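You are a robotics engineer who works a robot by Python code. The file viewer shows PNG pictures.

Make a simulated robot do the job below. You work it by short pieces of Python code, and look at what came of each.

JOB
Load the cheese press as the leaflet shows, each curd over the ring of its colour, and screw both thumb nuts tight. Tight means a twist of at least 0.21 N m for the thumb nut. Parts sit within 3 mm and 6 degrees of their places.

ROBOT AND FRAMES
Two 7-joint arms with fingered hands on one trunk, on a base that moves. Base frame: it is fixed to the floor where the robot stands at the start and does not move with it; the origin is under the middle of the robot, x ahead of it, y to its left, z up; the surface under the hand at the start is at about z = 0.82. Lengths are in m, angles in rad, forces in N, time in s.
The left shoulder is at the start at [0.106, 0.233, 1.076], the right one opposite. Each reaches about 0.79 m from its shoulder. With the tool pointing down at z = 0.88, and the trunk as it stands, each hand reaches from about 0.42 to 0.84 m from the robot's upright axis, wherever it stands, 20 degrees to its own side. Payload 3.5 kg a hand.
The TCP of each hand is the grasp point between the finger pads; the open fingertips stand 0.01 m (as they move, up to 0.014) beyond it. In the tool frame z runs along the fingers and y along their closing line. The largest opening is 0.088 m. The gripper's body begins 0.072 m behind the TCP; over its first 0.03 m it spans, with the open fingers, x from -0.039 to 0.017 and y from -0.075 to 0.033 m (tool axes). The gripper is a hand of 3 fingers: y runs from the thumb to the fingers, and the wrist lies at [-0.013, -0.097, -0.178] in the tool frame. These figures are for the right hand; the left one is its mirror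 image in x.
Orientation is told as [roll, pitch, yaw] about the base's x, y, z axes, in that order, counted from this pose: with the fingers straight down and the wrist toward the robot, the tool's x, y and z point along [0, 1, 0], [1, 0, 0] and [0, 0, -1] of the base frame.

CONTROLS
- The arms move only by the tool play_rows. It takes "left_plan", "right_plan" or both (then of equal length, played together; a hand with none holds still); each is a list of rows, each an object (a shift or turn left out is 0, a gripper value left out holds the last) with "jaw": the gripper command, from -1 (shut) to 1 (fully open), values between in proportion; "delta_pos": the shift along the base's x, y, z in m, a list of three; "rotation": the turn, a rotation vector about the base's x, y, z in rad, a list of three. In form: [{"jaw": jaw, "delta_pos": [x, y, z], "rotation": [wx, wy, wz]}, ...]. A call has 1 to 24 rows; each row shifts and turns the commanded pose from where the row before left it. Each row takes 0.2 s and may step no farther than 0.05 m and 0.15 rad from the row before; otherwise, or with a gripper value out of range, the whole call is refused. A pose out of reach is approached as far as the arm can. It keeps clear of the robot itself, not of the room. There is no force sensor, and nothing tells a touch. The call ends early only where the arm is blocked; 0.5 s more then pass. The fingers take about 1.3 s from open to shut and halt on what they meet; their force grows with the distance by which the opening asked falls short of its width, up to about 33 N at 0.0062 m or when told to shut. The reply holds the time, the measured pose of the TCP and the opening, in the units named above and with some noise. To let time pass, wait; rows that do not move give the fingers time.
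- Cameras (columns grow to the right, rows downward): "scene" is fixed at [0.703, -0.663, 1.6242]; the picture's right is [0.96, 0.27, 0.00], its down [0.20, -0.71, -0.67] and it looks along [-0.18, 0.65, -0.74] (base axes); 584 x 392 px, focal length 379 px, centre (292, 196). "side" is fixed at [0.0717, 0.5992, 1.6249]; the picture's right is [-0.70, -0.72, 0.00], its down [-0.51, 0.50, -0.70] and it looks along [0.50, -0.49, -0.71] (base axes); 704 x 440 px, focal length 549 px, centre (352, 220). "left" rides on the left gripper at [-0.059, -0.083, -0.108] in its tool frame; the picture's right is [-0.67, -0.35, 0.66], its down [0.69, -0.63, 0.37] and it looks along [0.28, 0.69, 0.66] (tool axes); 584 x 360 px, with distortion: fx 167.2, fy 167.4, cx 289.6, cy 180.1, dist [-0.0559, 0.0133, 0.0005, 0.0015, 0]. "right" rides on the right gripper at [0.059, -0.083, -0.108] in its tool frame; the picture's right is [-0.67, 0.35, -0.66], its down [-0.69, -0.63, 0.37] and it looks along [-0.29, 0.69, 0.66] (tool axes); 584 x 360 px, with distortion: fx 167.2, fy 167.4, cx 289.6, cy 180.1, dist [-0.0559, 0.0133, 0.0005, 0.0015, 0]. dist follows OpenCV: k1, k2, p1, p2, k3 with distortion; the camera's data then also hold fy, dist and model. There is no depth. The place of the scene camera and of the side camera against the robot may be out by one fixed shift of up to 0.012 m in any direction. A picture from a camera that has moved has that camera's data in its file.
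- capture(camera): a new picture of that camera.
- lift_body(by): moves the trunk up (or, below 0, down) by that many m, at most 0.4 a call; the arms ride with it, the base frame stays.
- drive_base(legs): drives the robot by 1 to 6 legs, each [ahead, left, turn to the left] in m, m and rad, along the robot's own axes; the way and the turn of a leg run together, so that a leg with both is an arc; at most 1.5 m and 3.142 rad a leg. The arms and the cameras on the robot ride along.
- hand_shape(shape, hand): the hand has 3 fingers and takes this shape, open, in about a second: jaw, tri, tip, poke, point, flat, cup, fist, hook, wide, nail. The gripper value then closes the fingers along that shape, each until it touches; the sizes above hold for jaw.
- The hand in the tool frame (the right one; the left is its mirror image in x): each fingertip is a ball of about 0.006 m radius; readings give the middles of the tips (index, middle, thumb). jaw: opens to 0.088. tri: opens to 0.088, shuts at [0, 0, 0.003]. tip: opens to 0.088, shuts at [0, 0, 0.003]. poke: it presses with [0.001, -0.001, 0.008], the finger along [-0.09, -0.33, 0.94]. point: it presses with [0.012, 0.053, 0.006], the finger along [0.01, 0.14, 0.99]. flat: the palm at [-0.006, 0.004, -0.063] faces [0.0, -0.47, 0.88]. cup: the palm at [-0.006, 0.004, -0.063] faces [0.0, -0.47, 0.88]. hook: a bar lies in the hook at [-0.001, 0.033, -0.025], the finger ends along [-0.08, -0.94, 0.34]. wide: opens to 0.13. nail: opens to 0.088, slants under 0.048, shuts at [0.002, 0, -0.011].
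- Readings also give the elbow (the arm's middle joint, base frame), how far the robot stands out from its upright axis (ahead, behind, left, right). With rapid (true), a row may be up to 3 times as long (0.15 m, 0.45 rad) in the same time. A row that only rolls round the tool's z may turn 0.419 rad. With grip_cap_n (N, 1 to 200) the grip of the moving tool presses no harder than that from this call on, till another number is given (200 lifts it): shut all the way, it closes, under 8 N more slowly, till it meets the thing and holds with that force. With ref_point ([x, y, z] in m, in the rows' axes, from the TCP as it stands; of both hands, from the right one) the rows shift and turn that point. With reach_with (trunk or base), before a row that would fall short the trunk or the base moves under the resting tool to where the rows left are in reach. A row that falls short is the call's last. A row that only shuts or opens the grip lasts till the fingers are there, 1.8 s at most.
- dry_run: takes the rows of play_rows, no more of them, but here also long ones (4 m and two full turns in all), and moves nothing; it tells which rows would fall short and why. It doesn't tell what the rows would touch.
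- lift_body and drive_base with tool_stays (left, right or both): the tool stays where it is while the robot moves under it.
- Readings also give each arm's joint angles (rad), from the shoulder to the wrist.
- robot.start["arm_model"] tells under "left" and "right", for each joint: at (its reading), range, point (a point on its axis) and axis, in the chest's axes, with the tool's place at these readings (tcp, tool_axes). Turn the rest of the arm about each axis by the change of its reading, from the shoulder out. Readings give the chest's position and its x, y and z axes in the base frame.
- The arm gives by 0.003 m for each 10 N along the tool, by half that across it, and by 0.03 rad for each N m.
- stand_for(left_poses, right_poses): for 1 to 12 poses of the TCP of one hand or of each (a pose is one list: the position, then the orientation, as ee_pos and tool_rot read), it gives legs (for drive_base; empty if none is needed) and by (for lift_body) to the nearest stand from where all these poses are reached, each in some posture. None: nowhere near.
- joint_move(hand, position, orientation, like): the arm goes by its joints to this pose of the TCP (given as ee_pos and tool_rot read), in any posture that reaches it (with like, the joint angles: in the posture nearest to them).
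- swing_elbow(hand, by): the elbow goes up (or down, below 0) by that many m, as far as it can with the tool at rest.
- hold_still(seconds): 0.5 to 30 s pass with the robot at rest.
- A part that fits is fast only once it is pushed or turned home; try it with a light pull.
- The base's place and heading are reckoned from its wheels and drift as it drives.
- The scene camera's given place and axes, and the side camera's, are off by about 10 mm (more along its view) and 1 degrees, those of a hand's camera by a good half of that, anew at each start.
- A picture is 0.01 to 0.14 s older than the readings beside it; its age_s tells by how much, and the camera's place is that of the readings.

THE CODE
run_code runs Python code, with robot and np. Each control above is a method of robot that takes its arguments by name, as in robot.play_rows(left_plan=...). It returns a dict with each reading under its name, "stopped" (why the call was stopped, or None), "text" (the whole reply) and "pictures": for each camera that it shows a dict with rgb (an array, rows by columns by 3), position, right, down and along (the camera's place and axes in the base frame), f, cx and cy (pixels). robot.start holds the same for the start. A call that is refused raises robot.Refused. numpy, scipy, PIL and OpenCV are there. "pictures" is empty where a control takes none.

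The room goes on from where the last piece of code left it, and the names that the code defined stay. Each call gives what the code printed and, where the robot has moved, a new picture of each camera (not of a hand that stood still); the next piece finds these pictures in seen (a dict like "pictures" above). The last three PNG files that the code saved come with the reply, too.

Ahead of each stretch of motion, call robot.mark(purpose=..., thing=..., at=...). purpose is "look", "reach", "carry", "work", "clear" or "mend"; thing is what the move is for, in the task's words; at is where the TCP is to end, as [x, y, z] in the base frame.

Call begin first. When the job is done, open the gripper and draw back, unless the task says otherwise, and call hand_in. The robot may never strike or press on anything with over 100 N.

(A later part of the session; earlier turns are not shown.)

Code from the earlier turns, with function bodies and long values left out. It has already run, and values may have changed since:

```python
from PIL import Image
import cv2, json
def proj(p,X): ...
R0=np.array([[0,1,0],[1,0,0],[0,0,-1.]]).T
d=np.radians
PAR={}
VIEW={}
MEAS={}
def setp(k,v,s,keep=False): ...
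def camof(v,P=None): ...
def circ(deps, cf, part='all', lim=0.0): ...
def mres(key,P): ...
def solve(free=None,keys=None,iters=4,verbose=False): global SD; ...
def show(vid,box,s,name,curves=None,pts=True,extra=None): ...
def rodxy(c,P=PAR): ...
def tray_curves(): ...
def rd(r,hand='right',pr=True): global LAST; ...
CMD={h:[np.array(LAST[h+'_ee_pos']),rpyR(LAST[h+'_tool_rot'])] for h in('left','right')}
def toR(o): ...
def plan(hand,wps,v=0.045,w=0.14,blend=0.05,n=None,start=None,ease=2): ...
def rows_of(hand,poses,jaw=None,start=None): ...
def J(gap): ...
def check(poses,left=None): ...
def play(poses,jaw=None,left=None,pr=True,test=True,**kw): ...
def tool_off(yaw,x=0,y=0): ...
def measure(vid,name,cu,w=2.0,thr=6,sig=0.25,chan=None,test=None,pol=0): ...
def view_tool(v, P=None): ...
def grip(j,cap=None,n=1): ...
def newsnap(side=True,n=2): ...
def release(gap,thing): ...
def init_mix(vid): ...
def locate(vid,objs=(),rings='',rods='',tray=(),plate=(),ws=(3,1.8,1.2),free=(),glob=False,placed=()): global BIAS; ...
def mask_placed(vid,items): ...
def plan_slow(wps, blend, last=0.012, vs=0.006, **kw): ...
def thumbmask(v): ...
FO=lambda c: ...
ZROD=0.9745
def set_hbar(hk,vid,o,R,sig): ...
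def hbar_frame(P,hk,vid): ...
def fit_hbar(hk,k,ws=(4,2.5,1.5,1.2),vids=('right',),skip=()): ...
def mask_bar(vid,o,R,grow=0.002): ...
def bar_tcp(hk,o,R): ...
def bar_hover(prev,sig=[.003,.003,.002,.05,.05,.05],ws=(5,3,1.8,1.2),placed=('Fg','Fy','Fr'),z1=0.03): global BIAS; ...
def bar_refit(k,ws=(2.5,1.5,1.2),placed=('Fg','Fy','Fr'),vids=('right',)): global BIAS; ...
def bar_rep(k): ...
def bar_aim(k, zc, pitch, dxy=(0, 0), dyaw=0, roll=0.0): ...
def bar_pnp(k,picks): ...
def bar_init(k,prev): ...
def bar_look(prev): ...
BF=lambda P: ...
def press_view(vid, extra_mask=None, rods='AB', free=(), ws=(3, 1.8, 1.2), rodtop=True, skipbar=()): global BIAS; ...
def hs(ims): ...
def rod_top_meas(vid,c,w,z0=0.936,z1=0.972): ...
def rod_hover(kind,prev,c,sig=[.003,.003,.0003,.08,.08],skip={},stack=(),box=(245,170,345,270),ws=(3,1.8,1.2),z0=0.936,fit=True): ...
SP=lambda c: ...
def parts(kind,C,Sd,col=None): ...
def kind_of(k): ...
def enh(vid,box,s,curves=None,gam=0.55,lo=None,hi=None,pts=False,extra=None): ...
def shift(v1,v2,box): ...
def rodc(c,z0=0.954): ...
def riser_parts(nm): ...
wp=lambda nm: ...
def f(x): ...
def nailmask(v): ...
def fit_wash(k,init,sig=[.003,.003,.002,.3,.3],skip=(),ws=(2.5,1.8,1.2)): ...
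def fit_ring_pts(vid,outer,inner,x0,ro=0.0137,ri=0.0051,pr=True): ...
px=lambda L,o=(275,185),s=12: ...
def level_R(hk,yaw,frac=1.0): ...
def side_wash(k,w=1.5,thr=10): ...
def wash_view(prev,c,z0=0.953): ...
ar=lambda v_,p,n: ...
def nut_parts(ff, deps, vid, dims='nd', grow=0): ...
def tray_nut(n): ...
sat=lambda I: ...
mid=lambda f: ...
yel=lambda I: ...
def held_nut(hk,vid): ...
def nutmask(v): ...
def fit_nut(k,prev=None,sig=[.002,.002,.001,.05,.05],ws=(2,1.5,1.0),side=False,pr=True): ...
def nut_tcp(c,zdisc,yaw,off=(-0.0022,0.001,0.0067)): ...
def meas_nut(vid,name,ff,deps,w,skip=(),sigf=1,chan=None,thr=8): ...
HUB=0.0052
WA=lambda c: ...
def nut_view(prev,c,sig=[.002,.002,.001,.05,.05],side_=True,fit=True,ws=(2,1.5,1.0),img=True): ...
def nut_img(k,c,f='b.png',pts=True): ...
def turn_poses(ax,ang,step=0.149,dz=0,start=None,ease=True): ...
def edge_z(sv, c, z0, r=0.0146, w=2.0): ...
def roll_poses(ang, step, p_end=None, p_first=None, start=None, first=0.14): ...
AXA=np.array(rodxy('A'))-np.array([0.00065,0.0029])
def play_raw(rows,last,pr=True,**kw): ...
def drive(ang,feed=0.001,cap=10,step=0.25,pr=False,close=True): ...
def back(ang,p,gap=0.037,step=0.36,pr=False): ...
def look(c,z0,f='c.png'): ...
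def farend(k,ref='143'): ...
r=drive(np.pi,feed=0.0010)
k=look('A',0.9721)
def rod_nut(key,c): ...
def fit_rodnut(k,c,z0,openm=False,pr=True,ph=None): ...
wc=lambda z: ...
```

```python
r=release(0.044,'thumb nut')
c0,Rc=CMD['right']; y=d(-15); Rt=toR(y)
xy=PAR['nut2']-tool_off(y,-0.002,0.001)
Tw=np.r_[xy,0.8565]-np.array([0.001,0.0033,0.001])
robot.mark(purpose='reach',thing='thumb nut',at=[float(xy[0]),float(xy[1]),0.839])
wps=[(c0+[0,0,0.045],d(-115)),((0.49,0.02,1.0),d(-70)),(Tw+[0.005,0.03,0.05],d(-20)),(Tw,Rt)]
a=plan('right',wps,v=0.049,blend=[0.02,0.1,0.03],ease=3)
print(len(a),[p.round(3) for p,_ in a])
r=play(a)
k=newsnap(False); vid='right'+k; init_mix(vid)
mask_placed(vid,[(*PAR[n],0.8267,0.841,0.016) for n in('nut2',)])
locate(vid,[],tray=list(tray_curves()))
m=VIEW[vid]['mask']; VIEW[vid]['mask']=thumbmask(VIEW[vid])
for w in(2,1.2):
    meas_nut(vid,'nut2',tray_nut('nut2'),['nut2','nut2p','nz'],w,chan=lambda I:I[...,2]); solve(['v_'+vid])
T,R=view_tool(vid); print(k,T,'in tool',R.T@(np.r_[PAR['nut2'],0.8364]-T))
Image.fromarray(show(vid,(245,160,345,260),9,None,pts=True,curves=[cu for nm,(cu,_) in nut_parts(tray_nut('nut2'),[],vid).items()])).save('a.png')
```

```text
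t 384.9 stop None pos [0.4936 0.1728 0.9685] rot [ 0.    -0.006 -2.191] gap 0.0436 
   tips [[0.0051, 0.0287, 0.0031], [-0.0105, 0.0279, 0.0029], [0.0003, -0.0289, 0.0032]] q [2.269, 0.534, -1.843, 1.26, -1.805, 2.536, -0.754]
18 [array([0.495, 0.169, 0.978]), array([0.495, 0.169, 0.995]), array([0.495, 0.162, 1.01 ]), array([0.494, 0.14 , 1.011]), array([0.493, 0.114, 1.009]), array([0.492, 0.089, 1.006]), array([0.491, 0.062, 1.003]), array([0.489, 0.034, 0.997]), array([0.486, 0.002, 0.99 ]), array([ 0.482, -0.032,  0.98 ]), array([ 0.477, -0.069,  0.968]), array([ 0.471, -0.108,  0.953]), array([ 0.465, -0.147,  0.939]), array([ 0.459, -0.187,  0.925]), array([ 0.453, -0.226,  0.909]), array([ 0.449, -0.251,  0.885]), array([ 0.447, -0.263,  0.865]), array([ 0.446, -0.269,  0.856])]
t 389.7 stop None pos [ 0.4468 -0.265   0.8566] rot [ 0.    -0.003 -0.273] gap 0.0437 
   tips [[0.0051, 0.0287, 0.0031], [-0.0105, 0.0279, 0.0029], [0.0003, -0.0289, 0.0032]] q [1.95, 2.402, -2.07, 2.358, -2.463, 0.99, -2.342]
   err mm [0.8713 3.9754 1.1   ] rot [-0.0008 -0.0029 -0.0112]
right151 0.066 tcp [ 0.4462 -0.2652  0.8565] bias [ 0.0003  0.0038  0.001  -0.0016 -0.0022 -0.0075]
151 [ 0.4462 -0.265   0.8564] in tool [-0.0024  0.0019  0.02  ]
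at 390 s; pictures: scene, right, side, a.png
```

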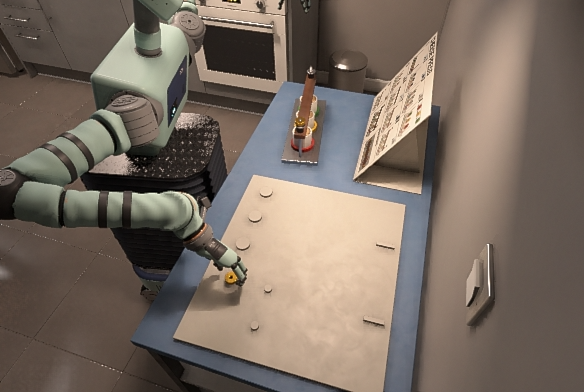

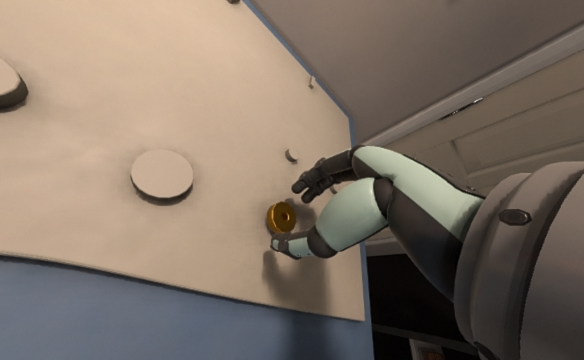

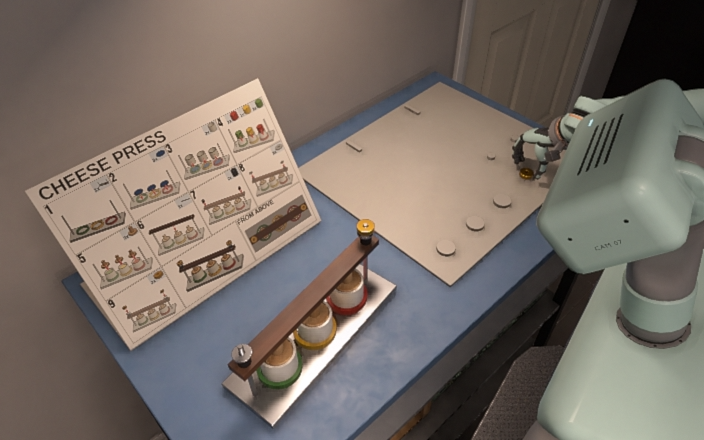

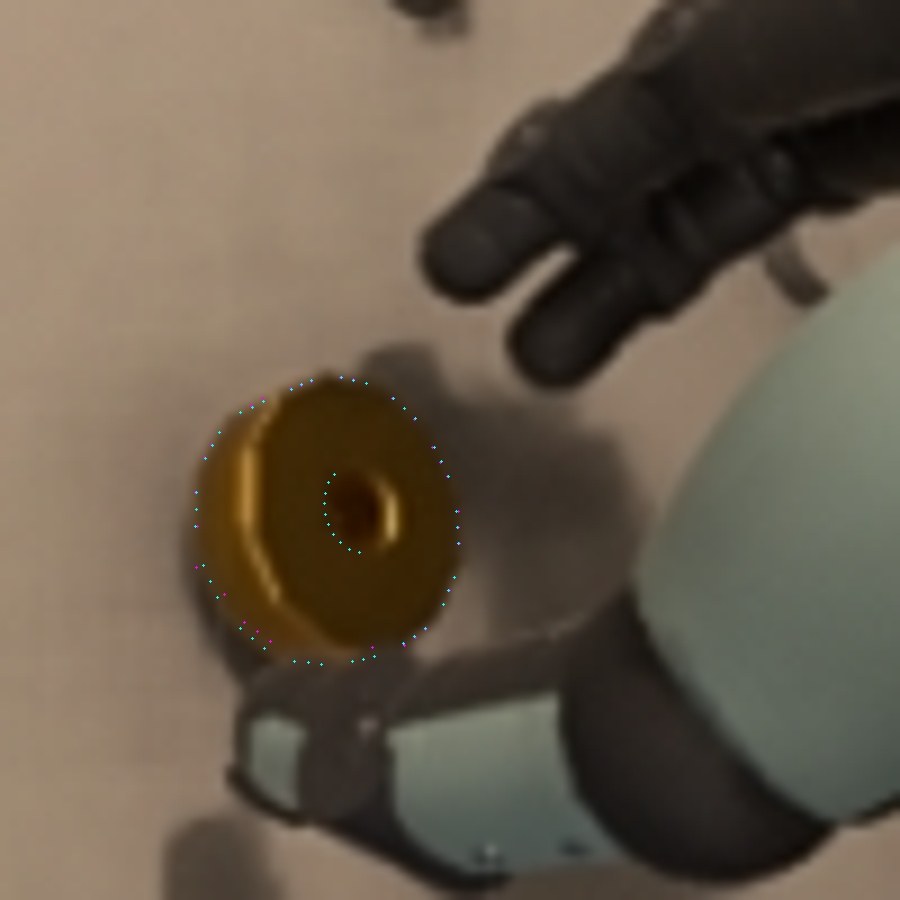

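```python
tgt=np.r_[PAR['nut2'],0.8364]-R@np.array([-0.002,0.0013,0.0026]); dl=tgt-T; print(dl)
c0,Rc=CMD['right']
r=play([(c0+np.r_[dl[:2],dl[2]*f],Rc) for f in(0.35,0.7,0.92,1.0)])
r=grip(-1,8)
k=newsnap(False); vid='right'+k; init_mix(vid)
mask_placed(vid,[(*PAR[n],0.8267,0.841,0.016) for n in('nut2',)])
locate(vid,[],tray=list(tray_curves()))
T,R=view_tool(vid); hk='h'+k; zup=R.T@[0,0,1.]
setp(hk,np.r_[R.T@(np.r_[PAR['nut2'],PAR['nz'][0]]-T),zup[1],-zup[0]],[.002,.002,.0003,.01,.01]); setp(hk+'p',[PAR['nut2p'][0]-y],0.1); print(PAR[hk],PAR[hk+'p'])
o,R=fit_nut(k,ws=(1.5,1.0))
print(k,shift('right134',vid,(285,203,306,220)))
Image.fromarray(hs([enh(v_,(255,170,335,250),8,pts=True,gam=0.7,hi=170) for v_ in(vid,'right134')])).save('a.png')
c0,Rc=CMD['right']
for y0 in(45,55,65,70,75,80):
    T=nut_tcp('B',0.985,d(y0))
    wps=[(c0+[0,0,0.045],Rc),((0.52,0.05,1.02),d(y0*0.35)),((0.50,0.33,1.025),d(y0*0.85)),(T+[0,0,0.022],d(y0)),(T,d(y0)),(T-[0,0,0.022],d(y0))]
    a=plan('right',wps,v=0.049,blend=[0.02,0.08,0.08,0.015,0.005],ease=3)
    print(y0,len(a),check(a)[:200])
print(LAST['left_ee_pos'],LAST['left_tool_rot'],LAST['left_elbow'],CMD['left'])
```

```text
[ 0.0005 -0.0006 -0.0174]
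t 390.9 stop None pos [ 0.4457 -0.2656  0.8394] rot [ 0.    -0.003 -0.273] gap 0.0437 
   tips [[0.0051, 0.0287, 0.0031], [-0.0105, 0.0279, 0.0029], [0.0003, -0.0289, 0.0032]] q [1.845, 2.34, -2.084, 2.342, -2.541, 0.887, -2.187]
   err mm [-0.7074  3.9792  1.3348] rot [-0.0008 -0.0029 -0.0112]
t 392.6 stop None pos [ 0.446  -0.2656  0.8393] rot [ 0.    -0.003 -0.273] gap 0.0225 
   tips [[0.0049, 0.0162, 0.0035], [-0.0083, 0.0159, 0.0033], [-0.0001, -0.0191, 0.0016]] q [1.847, 2.34, -2.084, 2.342, -2.539, 0.887, -2.187]
right152 0.083 tcp [ 0.446  -0.2659  0.8382] bias [-0.0004  0.0036  0.0002 -0.0005 -0.0018 -0.0081]
[-0.0015  0.0018  0.0064  0.0019  0.0001] [0.2626]
h152 0.252 [-0.0023  0.0017  0.0063 -0.0031 -0.0048] [0.3506] +- [0.0002 0.0003 0.0003 0.0095 0.0094] 
  disc bottom [ 0.4471 -0.2687  0.832 ] axis [-0.0035  0.006   1.    ]
152 [ 0.0648 -0.4012]
45 21 every row is in reach
55 21 every row is in reach
65 21 every row is in reach
70 21 right hand would fall short: row 19 (row 19: joint 7 at its end (1 is at the shoulder); short by 0.005 m and 0.017 rad; another posture of the arm reaches the last pose; with reach_with the robot look
75 21 right hand would fall short: row 18, 19 (row 18: joint 7 at its end (1 is at the shoulder); short by 0.038 m and 0.07 rad; another posture of the arm reaches the last pose; with reach_with the robot l
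80 21 right hand would fall short: row 17, 18, 19 (row 17: joint 7 at its end (1 is at the shoulder); short by 0.048 m and 0.087 rad; another posture of the arm reaches the last pose; with reach_with the ro
[0.3287, 0.7006, 1.0421] [-0.002, -0.002, -0.002] [-0.0512, 0.6452, 1.2009] [array([0.33, 0.7 , 1.04]), array([[ 1., -0.,  0.],
       [ 0.,  1., -0.],
       [-0., -0.,  1.]])]
at 393 s; pictures: scene, right, side, a.png
```

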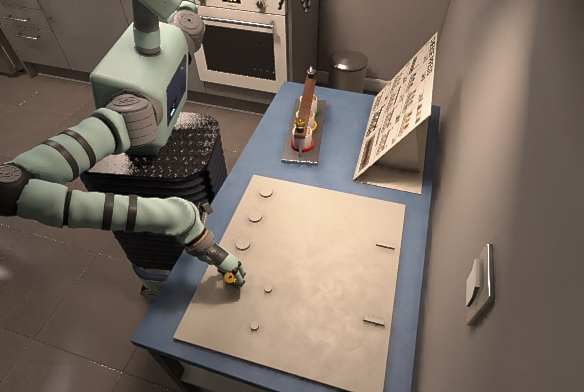

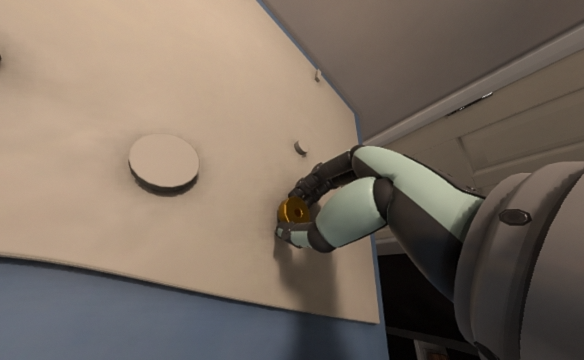

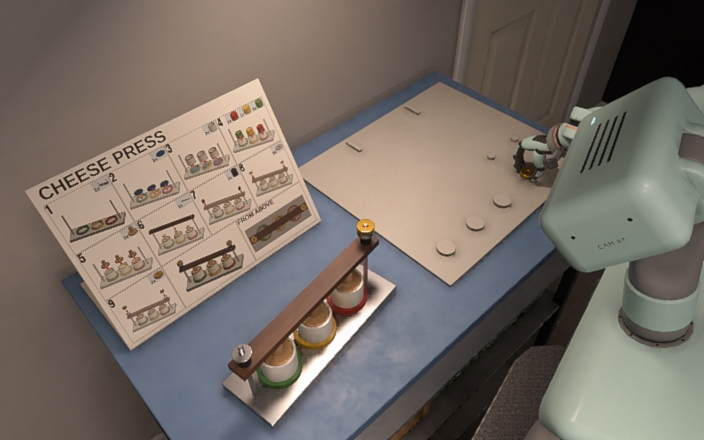

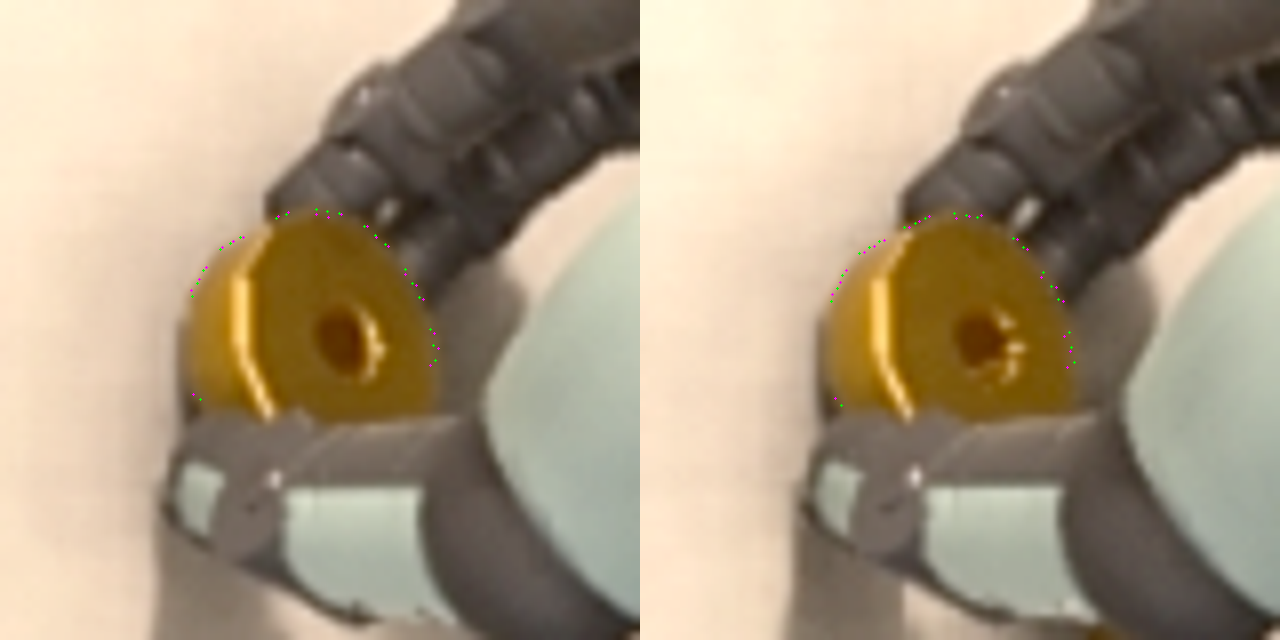

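```python
PAR['h152'][:]=[-0.0026,0.0017,0.0064,0.003,0.0]
c0,Rc=CMD['right']; y0=d(60)
T=nut_tcp('B',ZROD+HUB+0.004,y0,PAR['h152'][:3])-np.array([-0.0003,0.003,0.0012])
robot.mark(purpose='carry',thing='thumb nut',at=[float(T[0]),float(T[1]),0.972])
wps=[(c0+[0,0,0.045],Rc),((0.52,0.05,1.025),d(20)),((0.495,0.33,1.025),d(51)),(T+[0,0,0.022],y0),(T,y0)]
a=plan_slow(wps,[0.025,0.08,0.08,0.015],last=0.006,vs=0.003,v=0.049)
print(len(a),[p.round(3) for p,_ in a])
r=play(a)
k=nut_view('h152','B',sig=[.001,.001,.0005,.03,.03])
print(shift('right152','right'+k,(285,203,306,220)))
nut_img(k,'B','c.png',False)
```

```text
22 [array([ 0.446, -0.27 ,  0.85 ]), array([ 0.447, -0.267,  0.874]), array([ 0.453, -0.241,  0.896]), array([ 0.463, -0.199,  0.915]), array([ 0.473, -0.156,  0.934]), array([ 0.482, -0.113,  0.952]), array([ 0.492, -0.071,  0.971]), array([ 0.502, -0.028,  0.99 ]), array([0.51 , 0.016, 1.007]), array([0.515, 0.062, 1.019]), array([0.514, 0.109, 1.024]), array([0.51 , 0.156, 1.025]), array([0.506, 0.204, 1.025]), array([0.502, 0.251, 1.025]), array([0.496, 0.299, 1.024]), array([0.488, 0.346, 1.022]), array([0.475, 0.391, 1.018]), array([0.464, 0.425, 1.014]), array([0.457, 0.446, 1.007]), array([0.456, 0.447, 0.995]), array([0.456, 0.447, 0.992]), array([0.456, 0.447, 0.989])]
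t 397.9 stop None pos [0.4565 0.4501 0.9894] rot [ 0.006 -0.001  1.044] gap 0.0203 
   tips [[0.0063, 0.0153, 0.0027], [-0.0099, 0.016, 0.0029], [0.0001, -0.0176, 0.0032]] q [2.171, 0.298, -1.407, 1.297, -1.944, 1.169, -2.747]
   err mm [0.0024 3.0851 0.5   ] rot [ 0.0039  0.0047 -0.0032]
right153 0.153 tcp [0.4565 0.4495 0.988 ] [0.0003 0.0003 0.0002] bias [-0.      0.0024 -0.0009  0.0047  0.0028 -0.0051]
h153 0.31 [-0.0028  0.0012  0.006  -0.0052  0.0371] [0.3375] +- [0.0001 0.0002 0.0002 0.0171 0.016 ] 
  disc bottom [0.4595 0.4491 0.982 ] axis [ 0.0321 -0.0279  0.9991]
153 hub off [ 0.0048 -0.982 ] hub over tip 2.298414945249183 top z 0.990893698012941
[0.3994 0.0247]
at 398 s; pictures: scene, right, side, b.png, c.png
```

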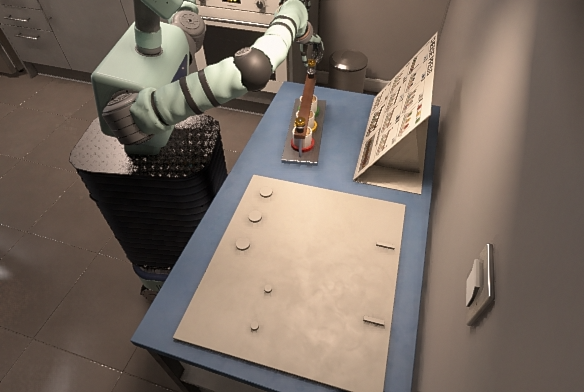

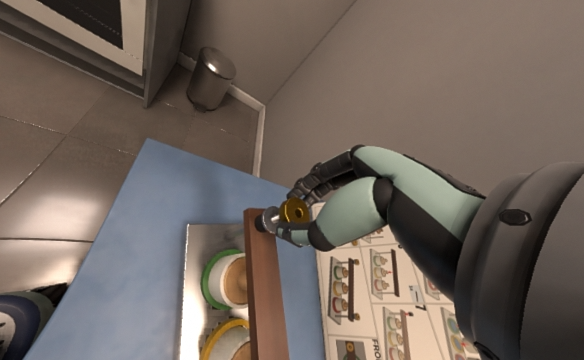

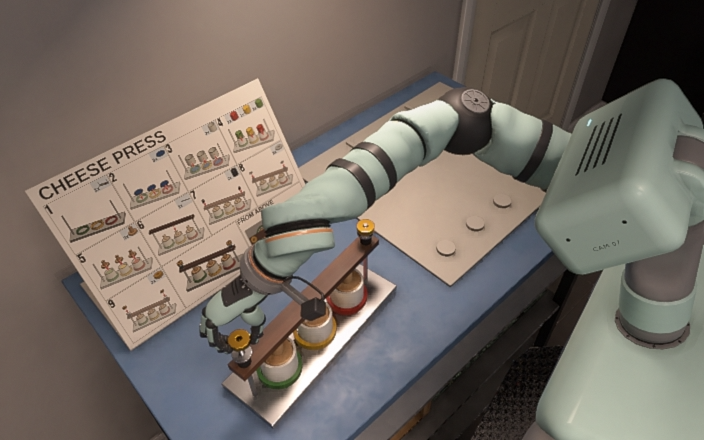

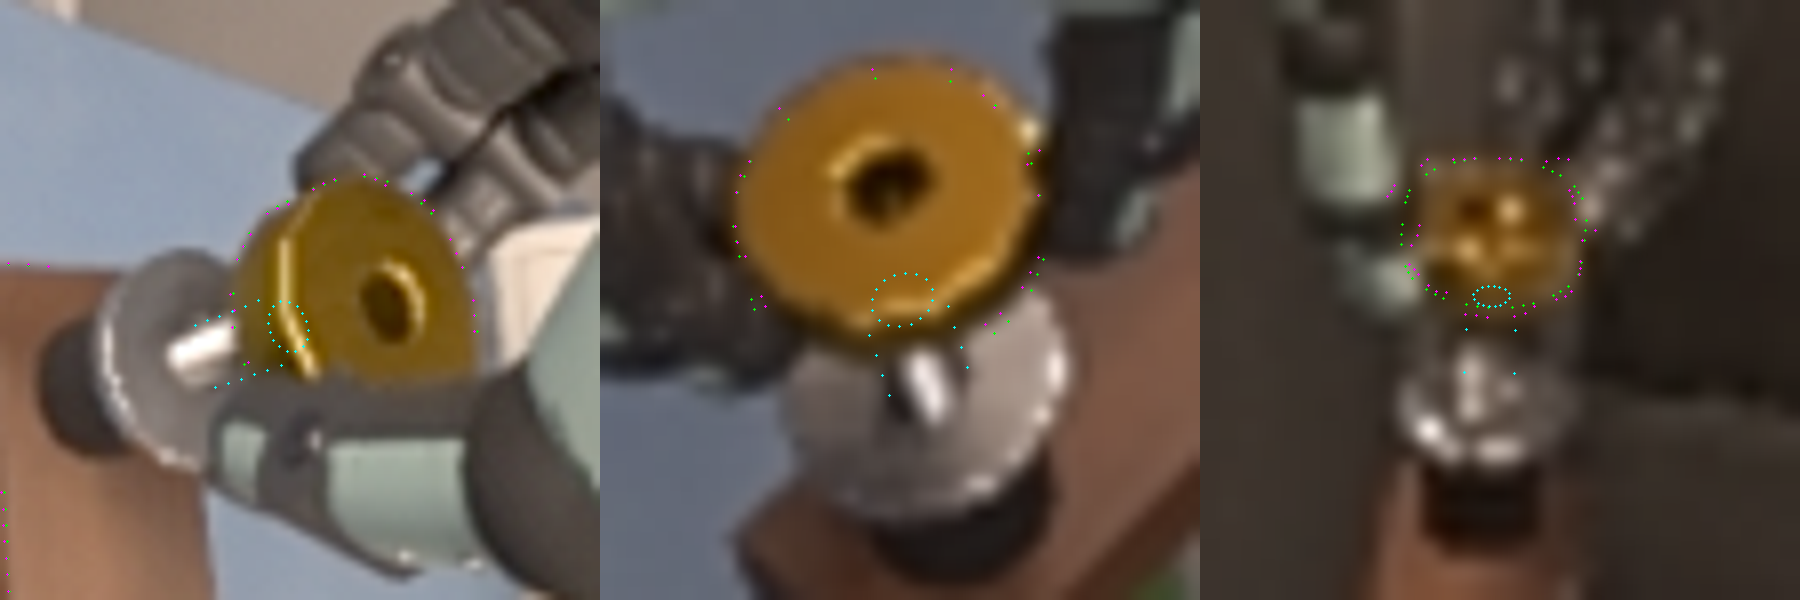

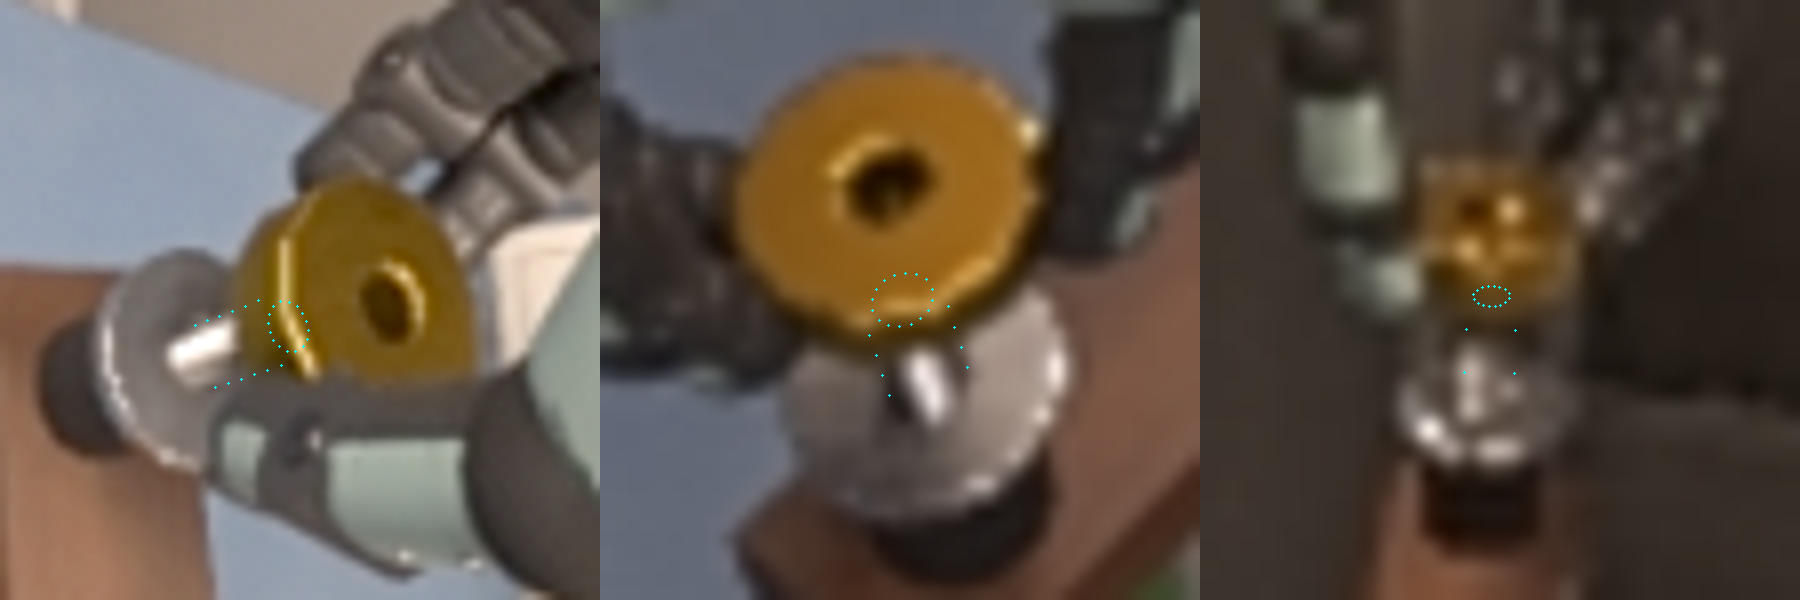

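```python
c0,Rc=CMD['right']
PAR['h153'][:]=[-0.0028,0.0015,0.0063,0.0,0.01]
r=play([(c0+[0.0,0.0008,-0.001],Rc),(c0+[0.0,0.0008,-0.003],Rc),(c0+[0.0,0.0008,-0.0052],Rc)])
kp=k; k=nut_view('h'+kp,'B',fit=False,img=False)
print('in-hand shift px',shift('right153','right'+k,(285,203,306,220)))
nut_img(k,'B','c.png',False)
```

```text
t 398.8 stop None pos [0.4558 0.4523 0.9832] rot [ 0.007 -0.002  1.044] gap 0.0203 
   tips [[0.0063, 0.0153, 0.0027], [-0.0099, 0.016, 0.0029], [0.0001, -0.0176, 0.0032]] q [2.162, 0.29, -1.412, 1.292, -1.95, 1.161, -2.742]
   err mm [-0.6976  4.4851 -0.5   ] rot [ 0.0052  0.0051 -0.0032]
right154 0.195 tcp [0.4566 0.4505 0.9832] [0.0003 0.0003 0.0002] bias [ 0.0001  0.0026 -0.0005  0.0053  0.0029 -0.0048]
154 hub off [0.3707 0.2422] hub over tip -2.7826959349496194 top z 0.9858166804366807
in-hand shift px [0.3121 0.117 ]
at 399 s; pictures: scene, right, side, c.png
```

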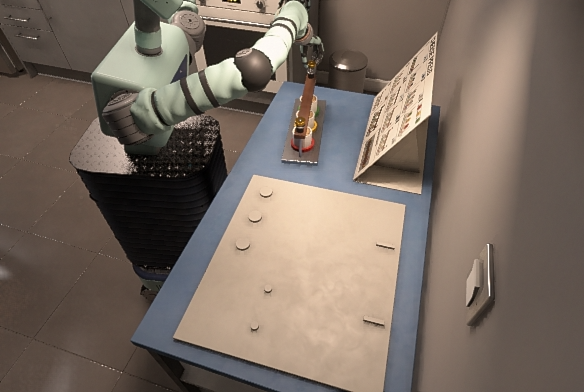

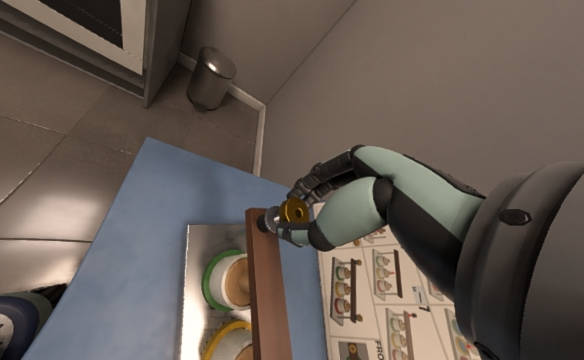

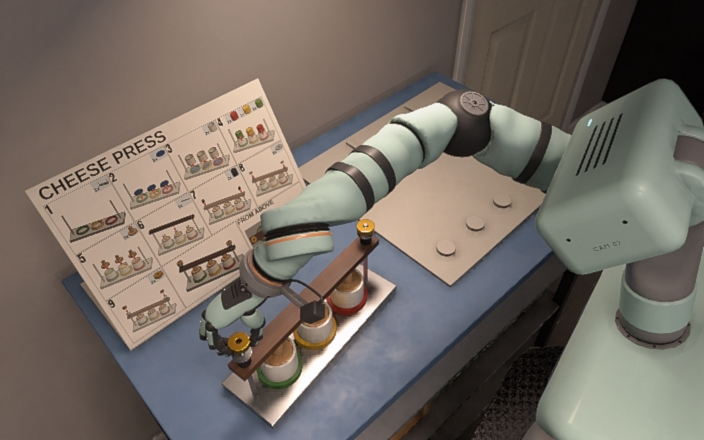

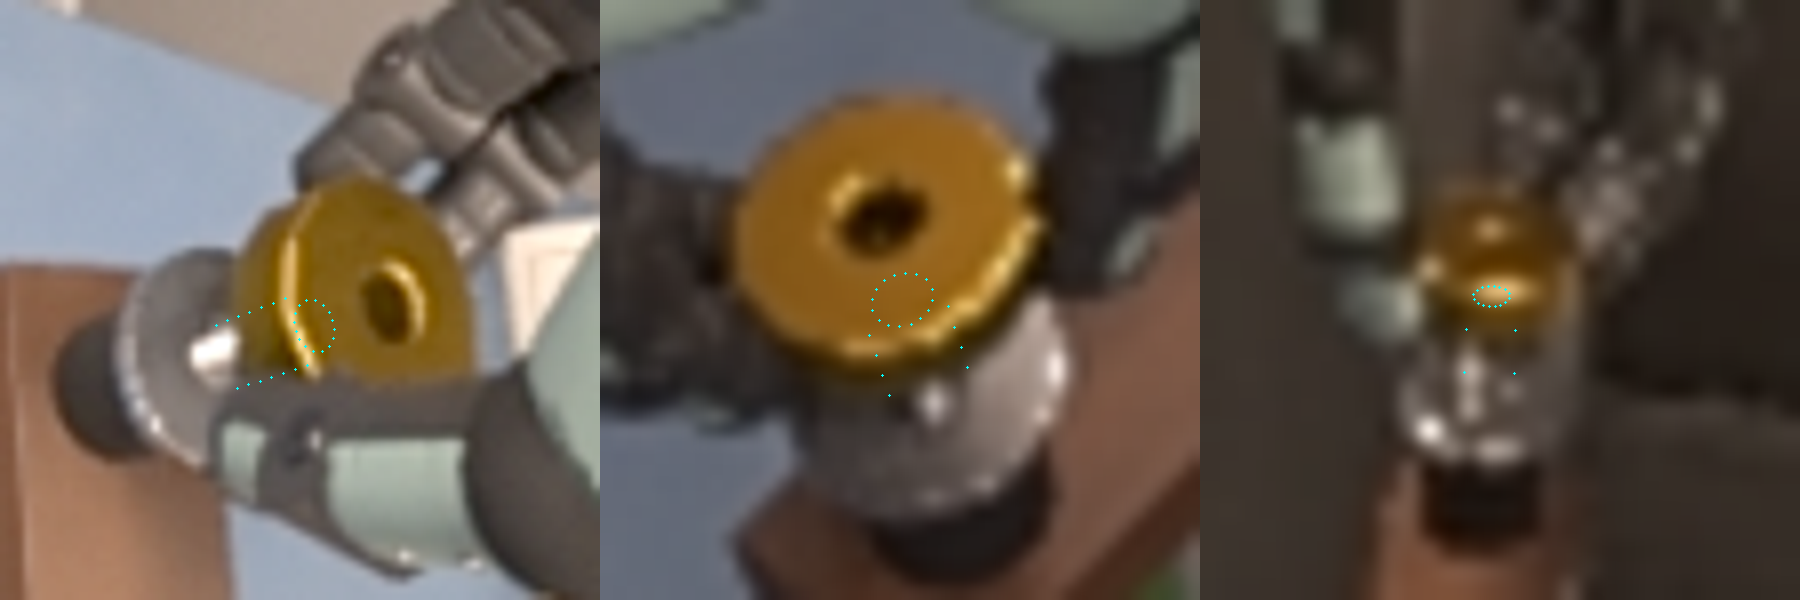

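```python
c0,Rc=CMD['right']
r=play([(c0+[-0.0003,-0.0001,-z],Rc) for z in(0.002,0.0045,0.007,0.0095,0.0112)])
kp=k; k=nut_view('h'+kp,'B',fit=False,img=False)
try: print('in-hand shift px',shift('right153','right'+k,(285,203,306,220)))
except Exception as e: print('no shift')
nut_img(k,'B','c.png',False)
```

```text
t 400.1 stop None pos [0.4558 0.4522 0.9733] rot [ 0.004 -0.003  1.044] gap 0.0201 
   tips [[0.0055, 0.0151, 0.0039], [-0.0099, 0.016, 0.0029], [0.0001, -0.0176, 0.0032]] q [2.147, 0.288, -1.422, 1.306, -1.967, 1.143, -2.719]
   err mm [-0.3976  4.4851  0.8   ] rot [ 0.0046  0.002  -0.0032]
right155 0.181 tcp [0.4559 0.4506 0.9721] [0.0003 0.0003 0.0002] bias [-0.0003  0.0029 -0.0004  0.0039  0.0021 -0.0045]
155 hub off [-0.313   0.3845] hub over tip -13.864731035221677 top z 0.9747347584114743
in-hand shift px [-0.0327 -0.3254]
at 400 s; pictures: scene, right, side, c.png
```

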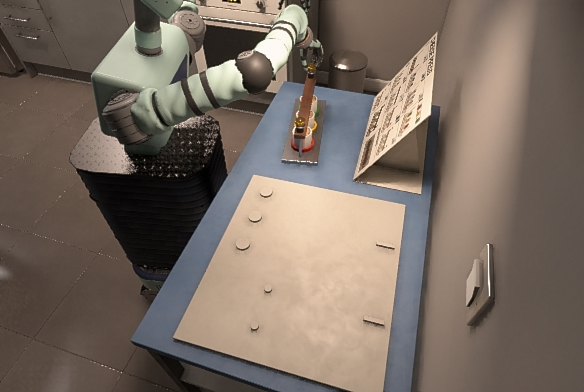

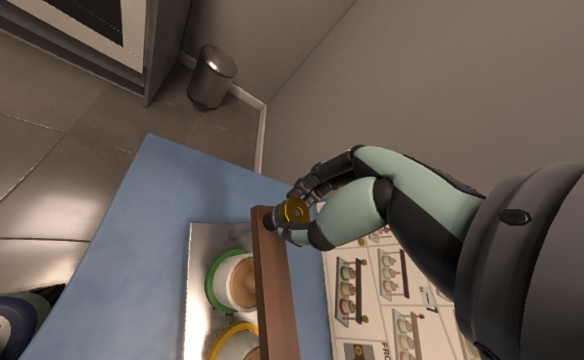

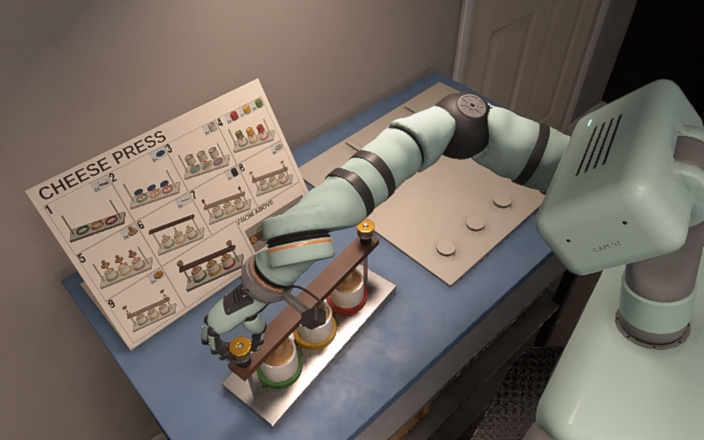

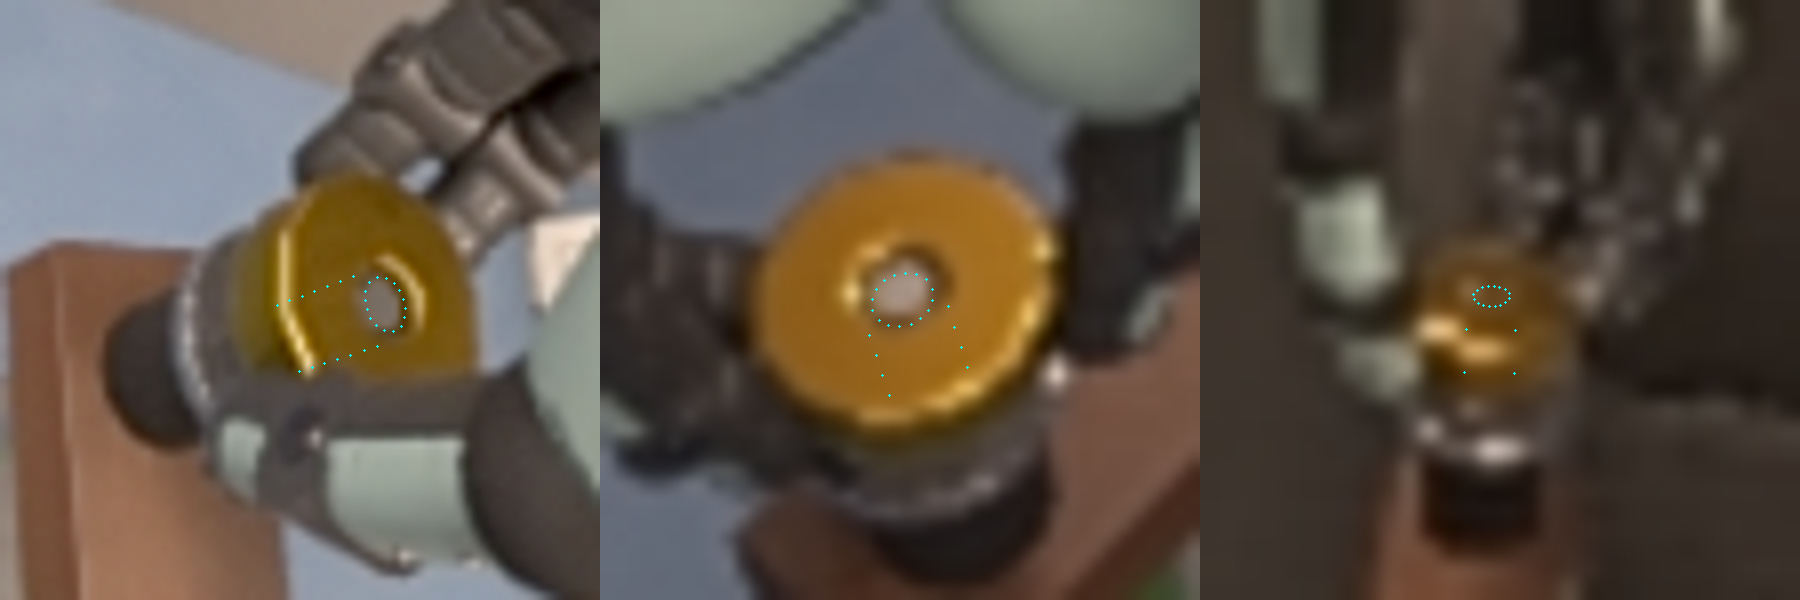

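```python
c0,Rc=CMD['right']
axB=np.array(rodxy('B'))-np.array([-0.0002,0.0029])
print((Rc@R0).T@np.r_[axB-c0[:2],0])
for end in(5,0,-5,-10,-20,-30):
    a=turn_poses(axB,d(end-60),start=(c0-[0,0,0.002],Rc))
    print(end,len(a),check(a)[:230])
def dry2(ar_,al):
    n=max(len(ar_),len(al)); ar_=ar_+[ar_[-1]]*(n-len(ar_)); al=al+[al[-1]]*(n-len(al))
    kk=int(np.ceil(n/24)); sr=ar_[::-1][::kk][::-1]; sl=al[::-1][::kk][::-1]
    t=robot.dry_run(right_plan=rows_of('right',sr),left_plan=rows_of('left',sl))['text']
    return ' | '.join(l for l in t.split('\n') if 'fingertips' not in l)
B3=np.r_[rodxy('B'),0.972]; A3=np.r_[AXA,0.97]
ar_=[(c0+[0,0,0.05],Rc),(A3+[0,0,0.05],toR(d(55)))]
for ys in(110,120,130,140,150):
    al=[CMD['left'],CMD['left'],(B3+[0,0,0.04],toR(d(40)))]+[(B3+[0,0,0.04],toR(d(y_))) for y_ in np.linspace(50,ys,8)]+[(B3,toR(d(ys)))]
    print(ys,dry2(ar_,al)[:260])
for ys in(-30,-40,-50,-60,-70):
    al=[CMD['left'],CMD['left'],(B3+[0,0,0.04],toR(d(40)))]+[(B3,toR(d(y_))) for y_ in np.linspace(30,ys,8)]
    print(ys,dry2(ar_,al)[:260])
```

```text
[-0.0031  0.0013  0.    ]
5 8 right hand would fall short: row 7 (row 7: the arm would meet the robot's body; short by 0.0 m and 0.07 rad; the last pose is in reach with the trunk moved by 0.05 m; with reach_with the robot looks for a place from which the rows
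0 9 right hand would fall short: row 7, 8, 9 (row 7: the arm would meet the robot's body; short by 0.0 m and 0.07 rad; no clear posture reaches the last pose from here; it does with the base 0.071 m ahead and 0.071 to the left; it doe
-5 9 right hand would fall short: row 7, 9 (row 7: the arm would meet the robot's body; short by 0.001 m and 0.14 rad; no clear posture reaches the last pose from here; it does with the base 0.071 m ahead and 0.071 to the left; it does
-10 10 right hand would fall short: row 7, 8, 9, 10 (row 7: the arm would meet the robot's body; short by 0.0 m and 0.052 rad; no clear posture reaches the last pose from here; it does with the base 0.071 m ahead and 0.071 to the left; i
-20 11 right hand would fall short: row 7, 9, 10, 11 (row 7: the arm would meet the robot's body; short by 0.001 m and 0.14 rad; no clear posture reaches the last pose from here; it does with the base 0.0 m ahead and 0.1 to the left; it 
-30 12 right hand would fall short: row 7, 9, 10, 11, 12 (row 7: the arm would meet the robot's body; short by 0.001 m and 0.14 rad; no clear posture reaches the last pose from here; it does with the base 0.0 m ahead and 0.1 to the left;
110 left hand would fall short: row 12 (row 12: joint 3, 5, 7 at its end (1 is at the shoulder); short by 0.03 m and 0.017 rad; the last pose is in reach with the trunk moved by 0.2 m; with reach_with the robot looks for a place from which the rows are in reach)
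120 left hand would fall short: row 11, 12 (row 11: joint 3, 5, 7 at its end (1 is at the shoulder); short by 0.002 m and 0.192 rad; the last pose is in reach with the trunk moved by 0.25 m; with reach_with the robot looks for a place from which the rows are in re
130 left hand would fall short: row 10, 11, 12 (row 10: joint 3, 5, 7 at its end (1 is at the shoulder); short by 0.002 m and 0.157 rad; the last pose is in reach with the trunk moved by 0.2 m; with reach_with the robot looks for a place from which the rows are in
140 left hand would fall short: row 9, 10, 11, 12 (row 9: joint 3, 5, 7 at its end (1 is at the shoulder); short by 0.001 m and 0.087 rad; another posture of the arm reaches the last pose; with reach_with the robot looks for a place from which the rows are in reac
150 left hand would fall short: row 9, 10, 11, 12 (row 9: joint 3, 5, 7 at its end (1 is at the shoulder); short by 0.001 m and 0.209 rad; another posture of the arm reaches the last pose; with reach_with the robot looks for a place from which the rows are in reac
-30 every row is in reach
-40 every row is in reach
-50 every row is in reach
-60 every row is in reach
-70 every row is in reach
at 400 s; pictures: scene, side
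```

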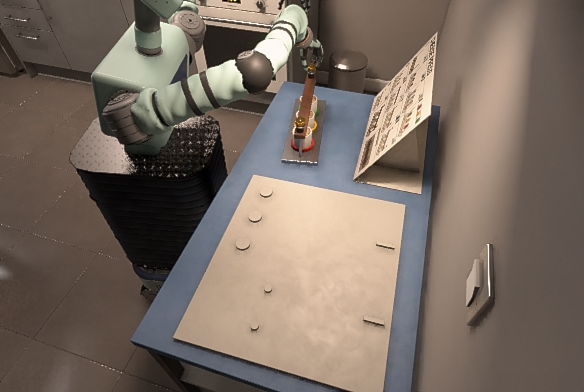

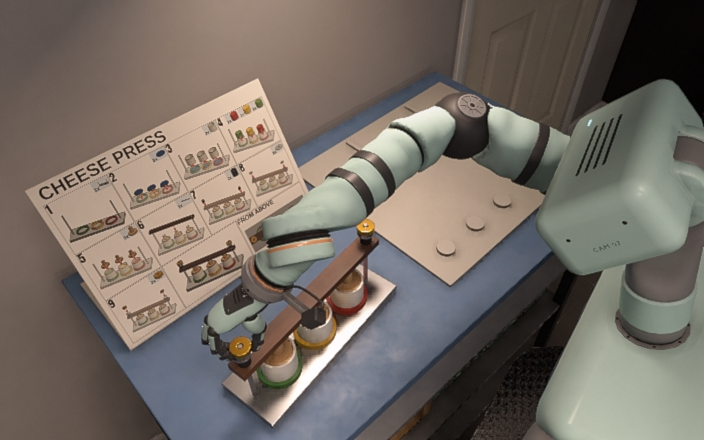

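```python
c0,Rc=CMD['right']
robot.mark(purpose='work',thing='thumb nut',at=[float(rodxy('B')[0]),float(rodxy('B')[1]),0.971])
s0=(c0+[0.0002,-0.0002,-0.0022],Rc)
a=[(c0+[0.0002,-0.0002,-0.0012],Rc),s0]+turn_poses(axB,d(-45),start=s0)
print(check(a))
r=play(a)
kp=k; k=nut_view('h'+kp,'B',fit=False,img=False)
fit_rodnut('155','B',0.975); fit_rodnut(k,'B',0.9745)
nut_img(k,'B','c.png',False)
c0,Rc=CMD['right']
ar_=[(c0+[0,0,0.05],Rc),(A3+[0,0,0.05],toR(d(55))),(A3,toR(d(55)))]
for ys,ye in((90,-80),(95,-85),(100,-80),(90,-90),(100,-70),(100,-60)):
    al=[CMD['left'],CMD['left'],(B3+[0,0,0.04],toR(d(45)))]+[(B3+[0,0,0.04],toR(d(y_))) for y_ in np.linspace(55,ys,4)]+[(B3,toR(d(y_))) for y_ in np.linspace(ys,ye,9)]+[(B3,toR(d(y_))) for y_ in np.linspace(ye,ys,9)[1:]]
    print(ys,ye,len(al),dry2(ar_,al)[:200])
```

```text
every row is in reach
t 402.7 stop None pos [0.4574 0.4541 0.9713] rot [ 0.006 -0.001  0.257] gap 0.0201 
   tips [[0.0063, 0.0156, 0.0025], [-0.0102, 0.0176, 0.0028], [-0.0007, -0.018, 0.0033]] q [2.157, 0.072, -1.326, 1.145, -2.51, 1.791, -2.21]
   err mm [-0.0672  4.4586  1.    ] rot [ 0.0061  0.0006 -0.0048]
right156 0.158 tcp [0.4569 0.4535 0.9714] [0.0003 0.0002 0.0003] bias [-0.0006  0.0039  0.0011  0.0071 -0.0007  0.002 ]
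156 hub off [-0.2421  1.1712] hub over tip -14.588921591246141 top z 0.9740103390173522
155 [ 0.975  -0.0227 -0.0001  0.0003] tip [-0.0008 -0.0001] top-tip mm 1.33 phase deg 28.7 0.18
156 [ 0.9749  0.4972  0.0002 -0.0002] tip [-0.0002  0.    ] top-tip mm 0.9 phase deg 28.5 0.15
90 -80 24 right hand would fall short: row 1 (row 1: the arm would meet the robot's body; short by 0.013 m and 0.0 rad; another posture of the arm reaches the last pose; with reach_with the robot looks for a pl
95 -85 24 right hand would fall short: row 1 (row 1: the arm would meet the robot's body; short by 0.013 m and 0.0 rad; another posture of the arm reaches the last pose; with reach_with the robot looks for a pl
100 -80 24 right hand would fall short: row 1 (row 1: the arm would meet the robot's body; short by 0.013 m and 0.0 rad; another posture of the arm reaches the last pose; with reach_with the robot looks for a pl
90 -90 24 right hand would fall short: row 1 (row 1: the arm would meet the robot's body; short by 0.013 m and 0.0 rad; another posture of the arm reaches the last pose; with reach_with the robot looks for a pl
100 -70 24 right hand would fall short: row 1 (row 1: the arm would meet the robot's body; short by 0.013 m and 0.0 rad; another posture of the arm reaches the last pose; with reach_with the robot looks for a pl
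100 -60 24 right hand would fall short: row 1 (row 1: the arm would meet the robot's body; short by 0.013 m and 0.0 rad; another posture of the arm reaches the last pose; with reach_with the robot looks for a pl
at 403 s; pictures: scene, right, side, c.png
```

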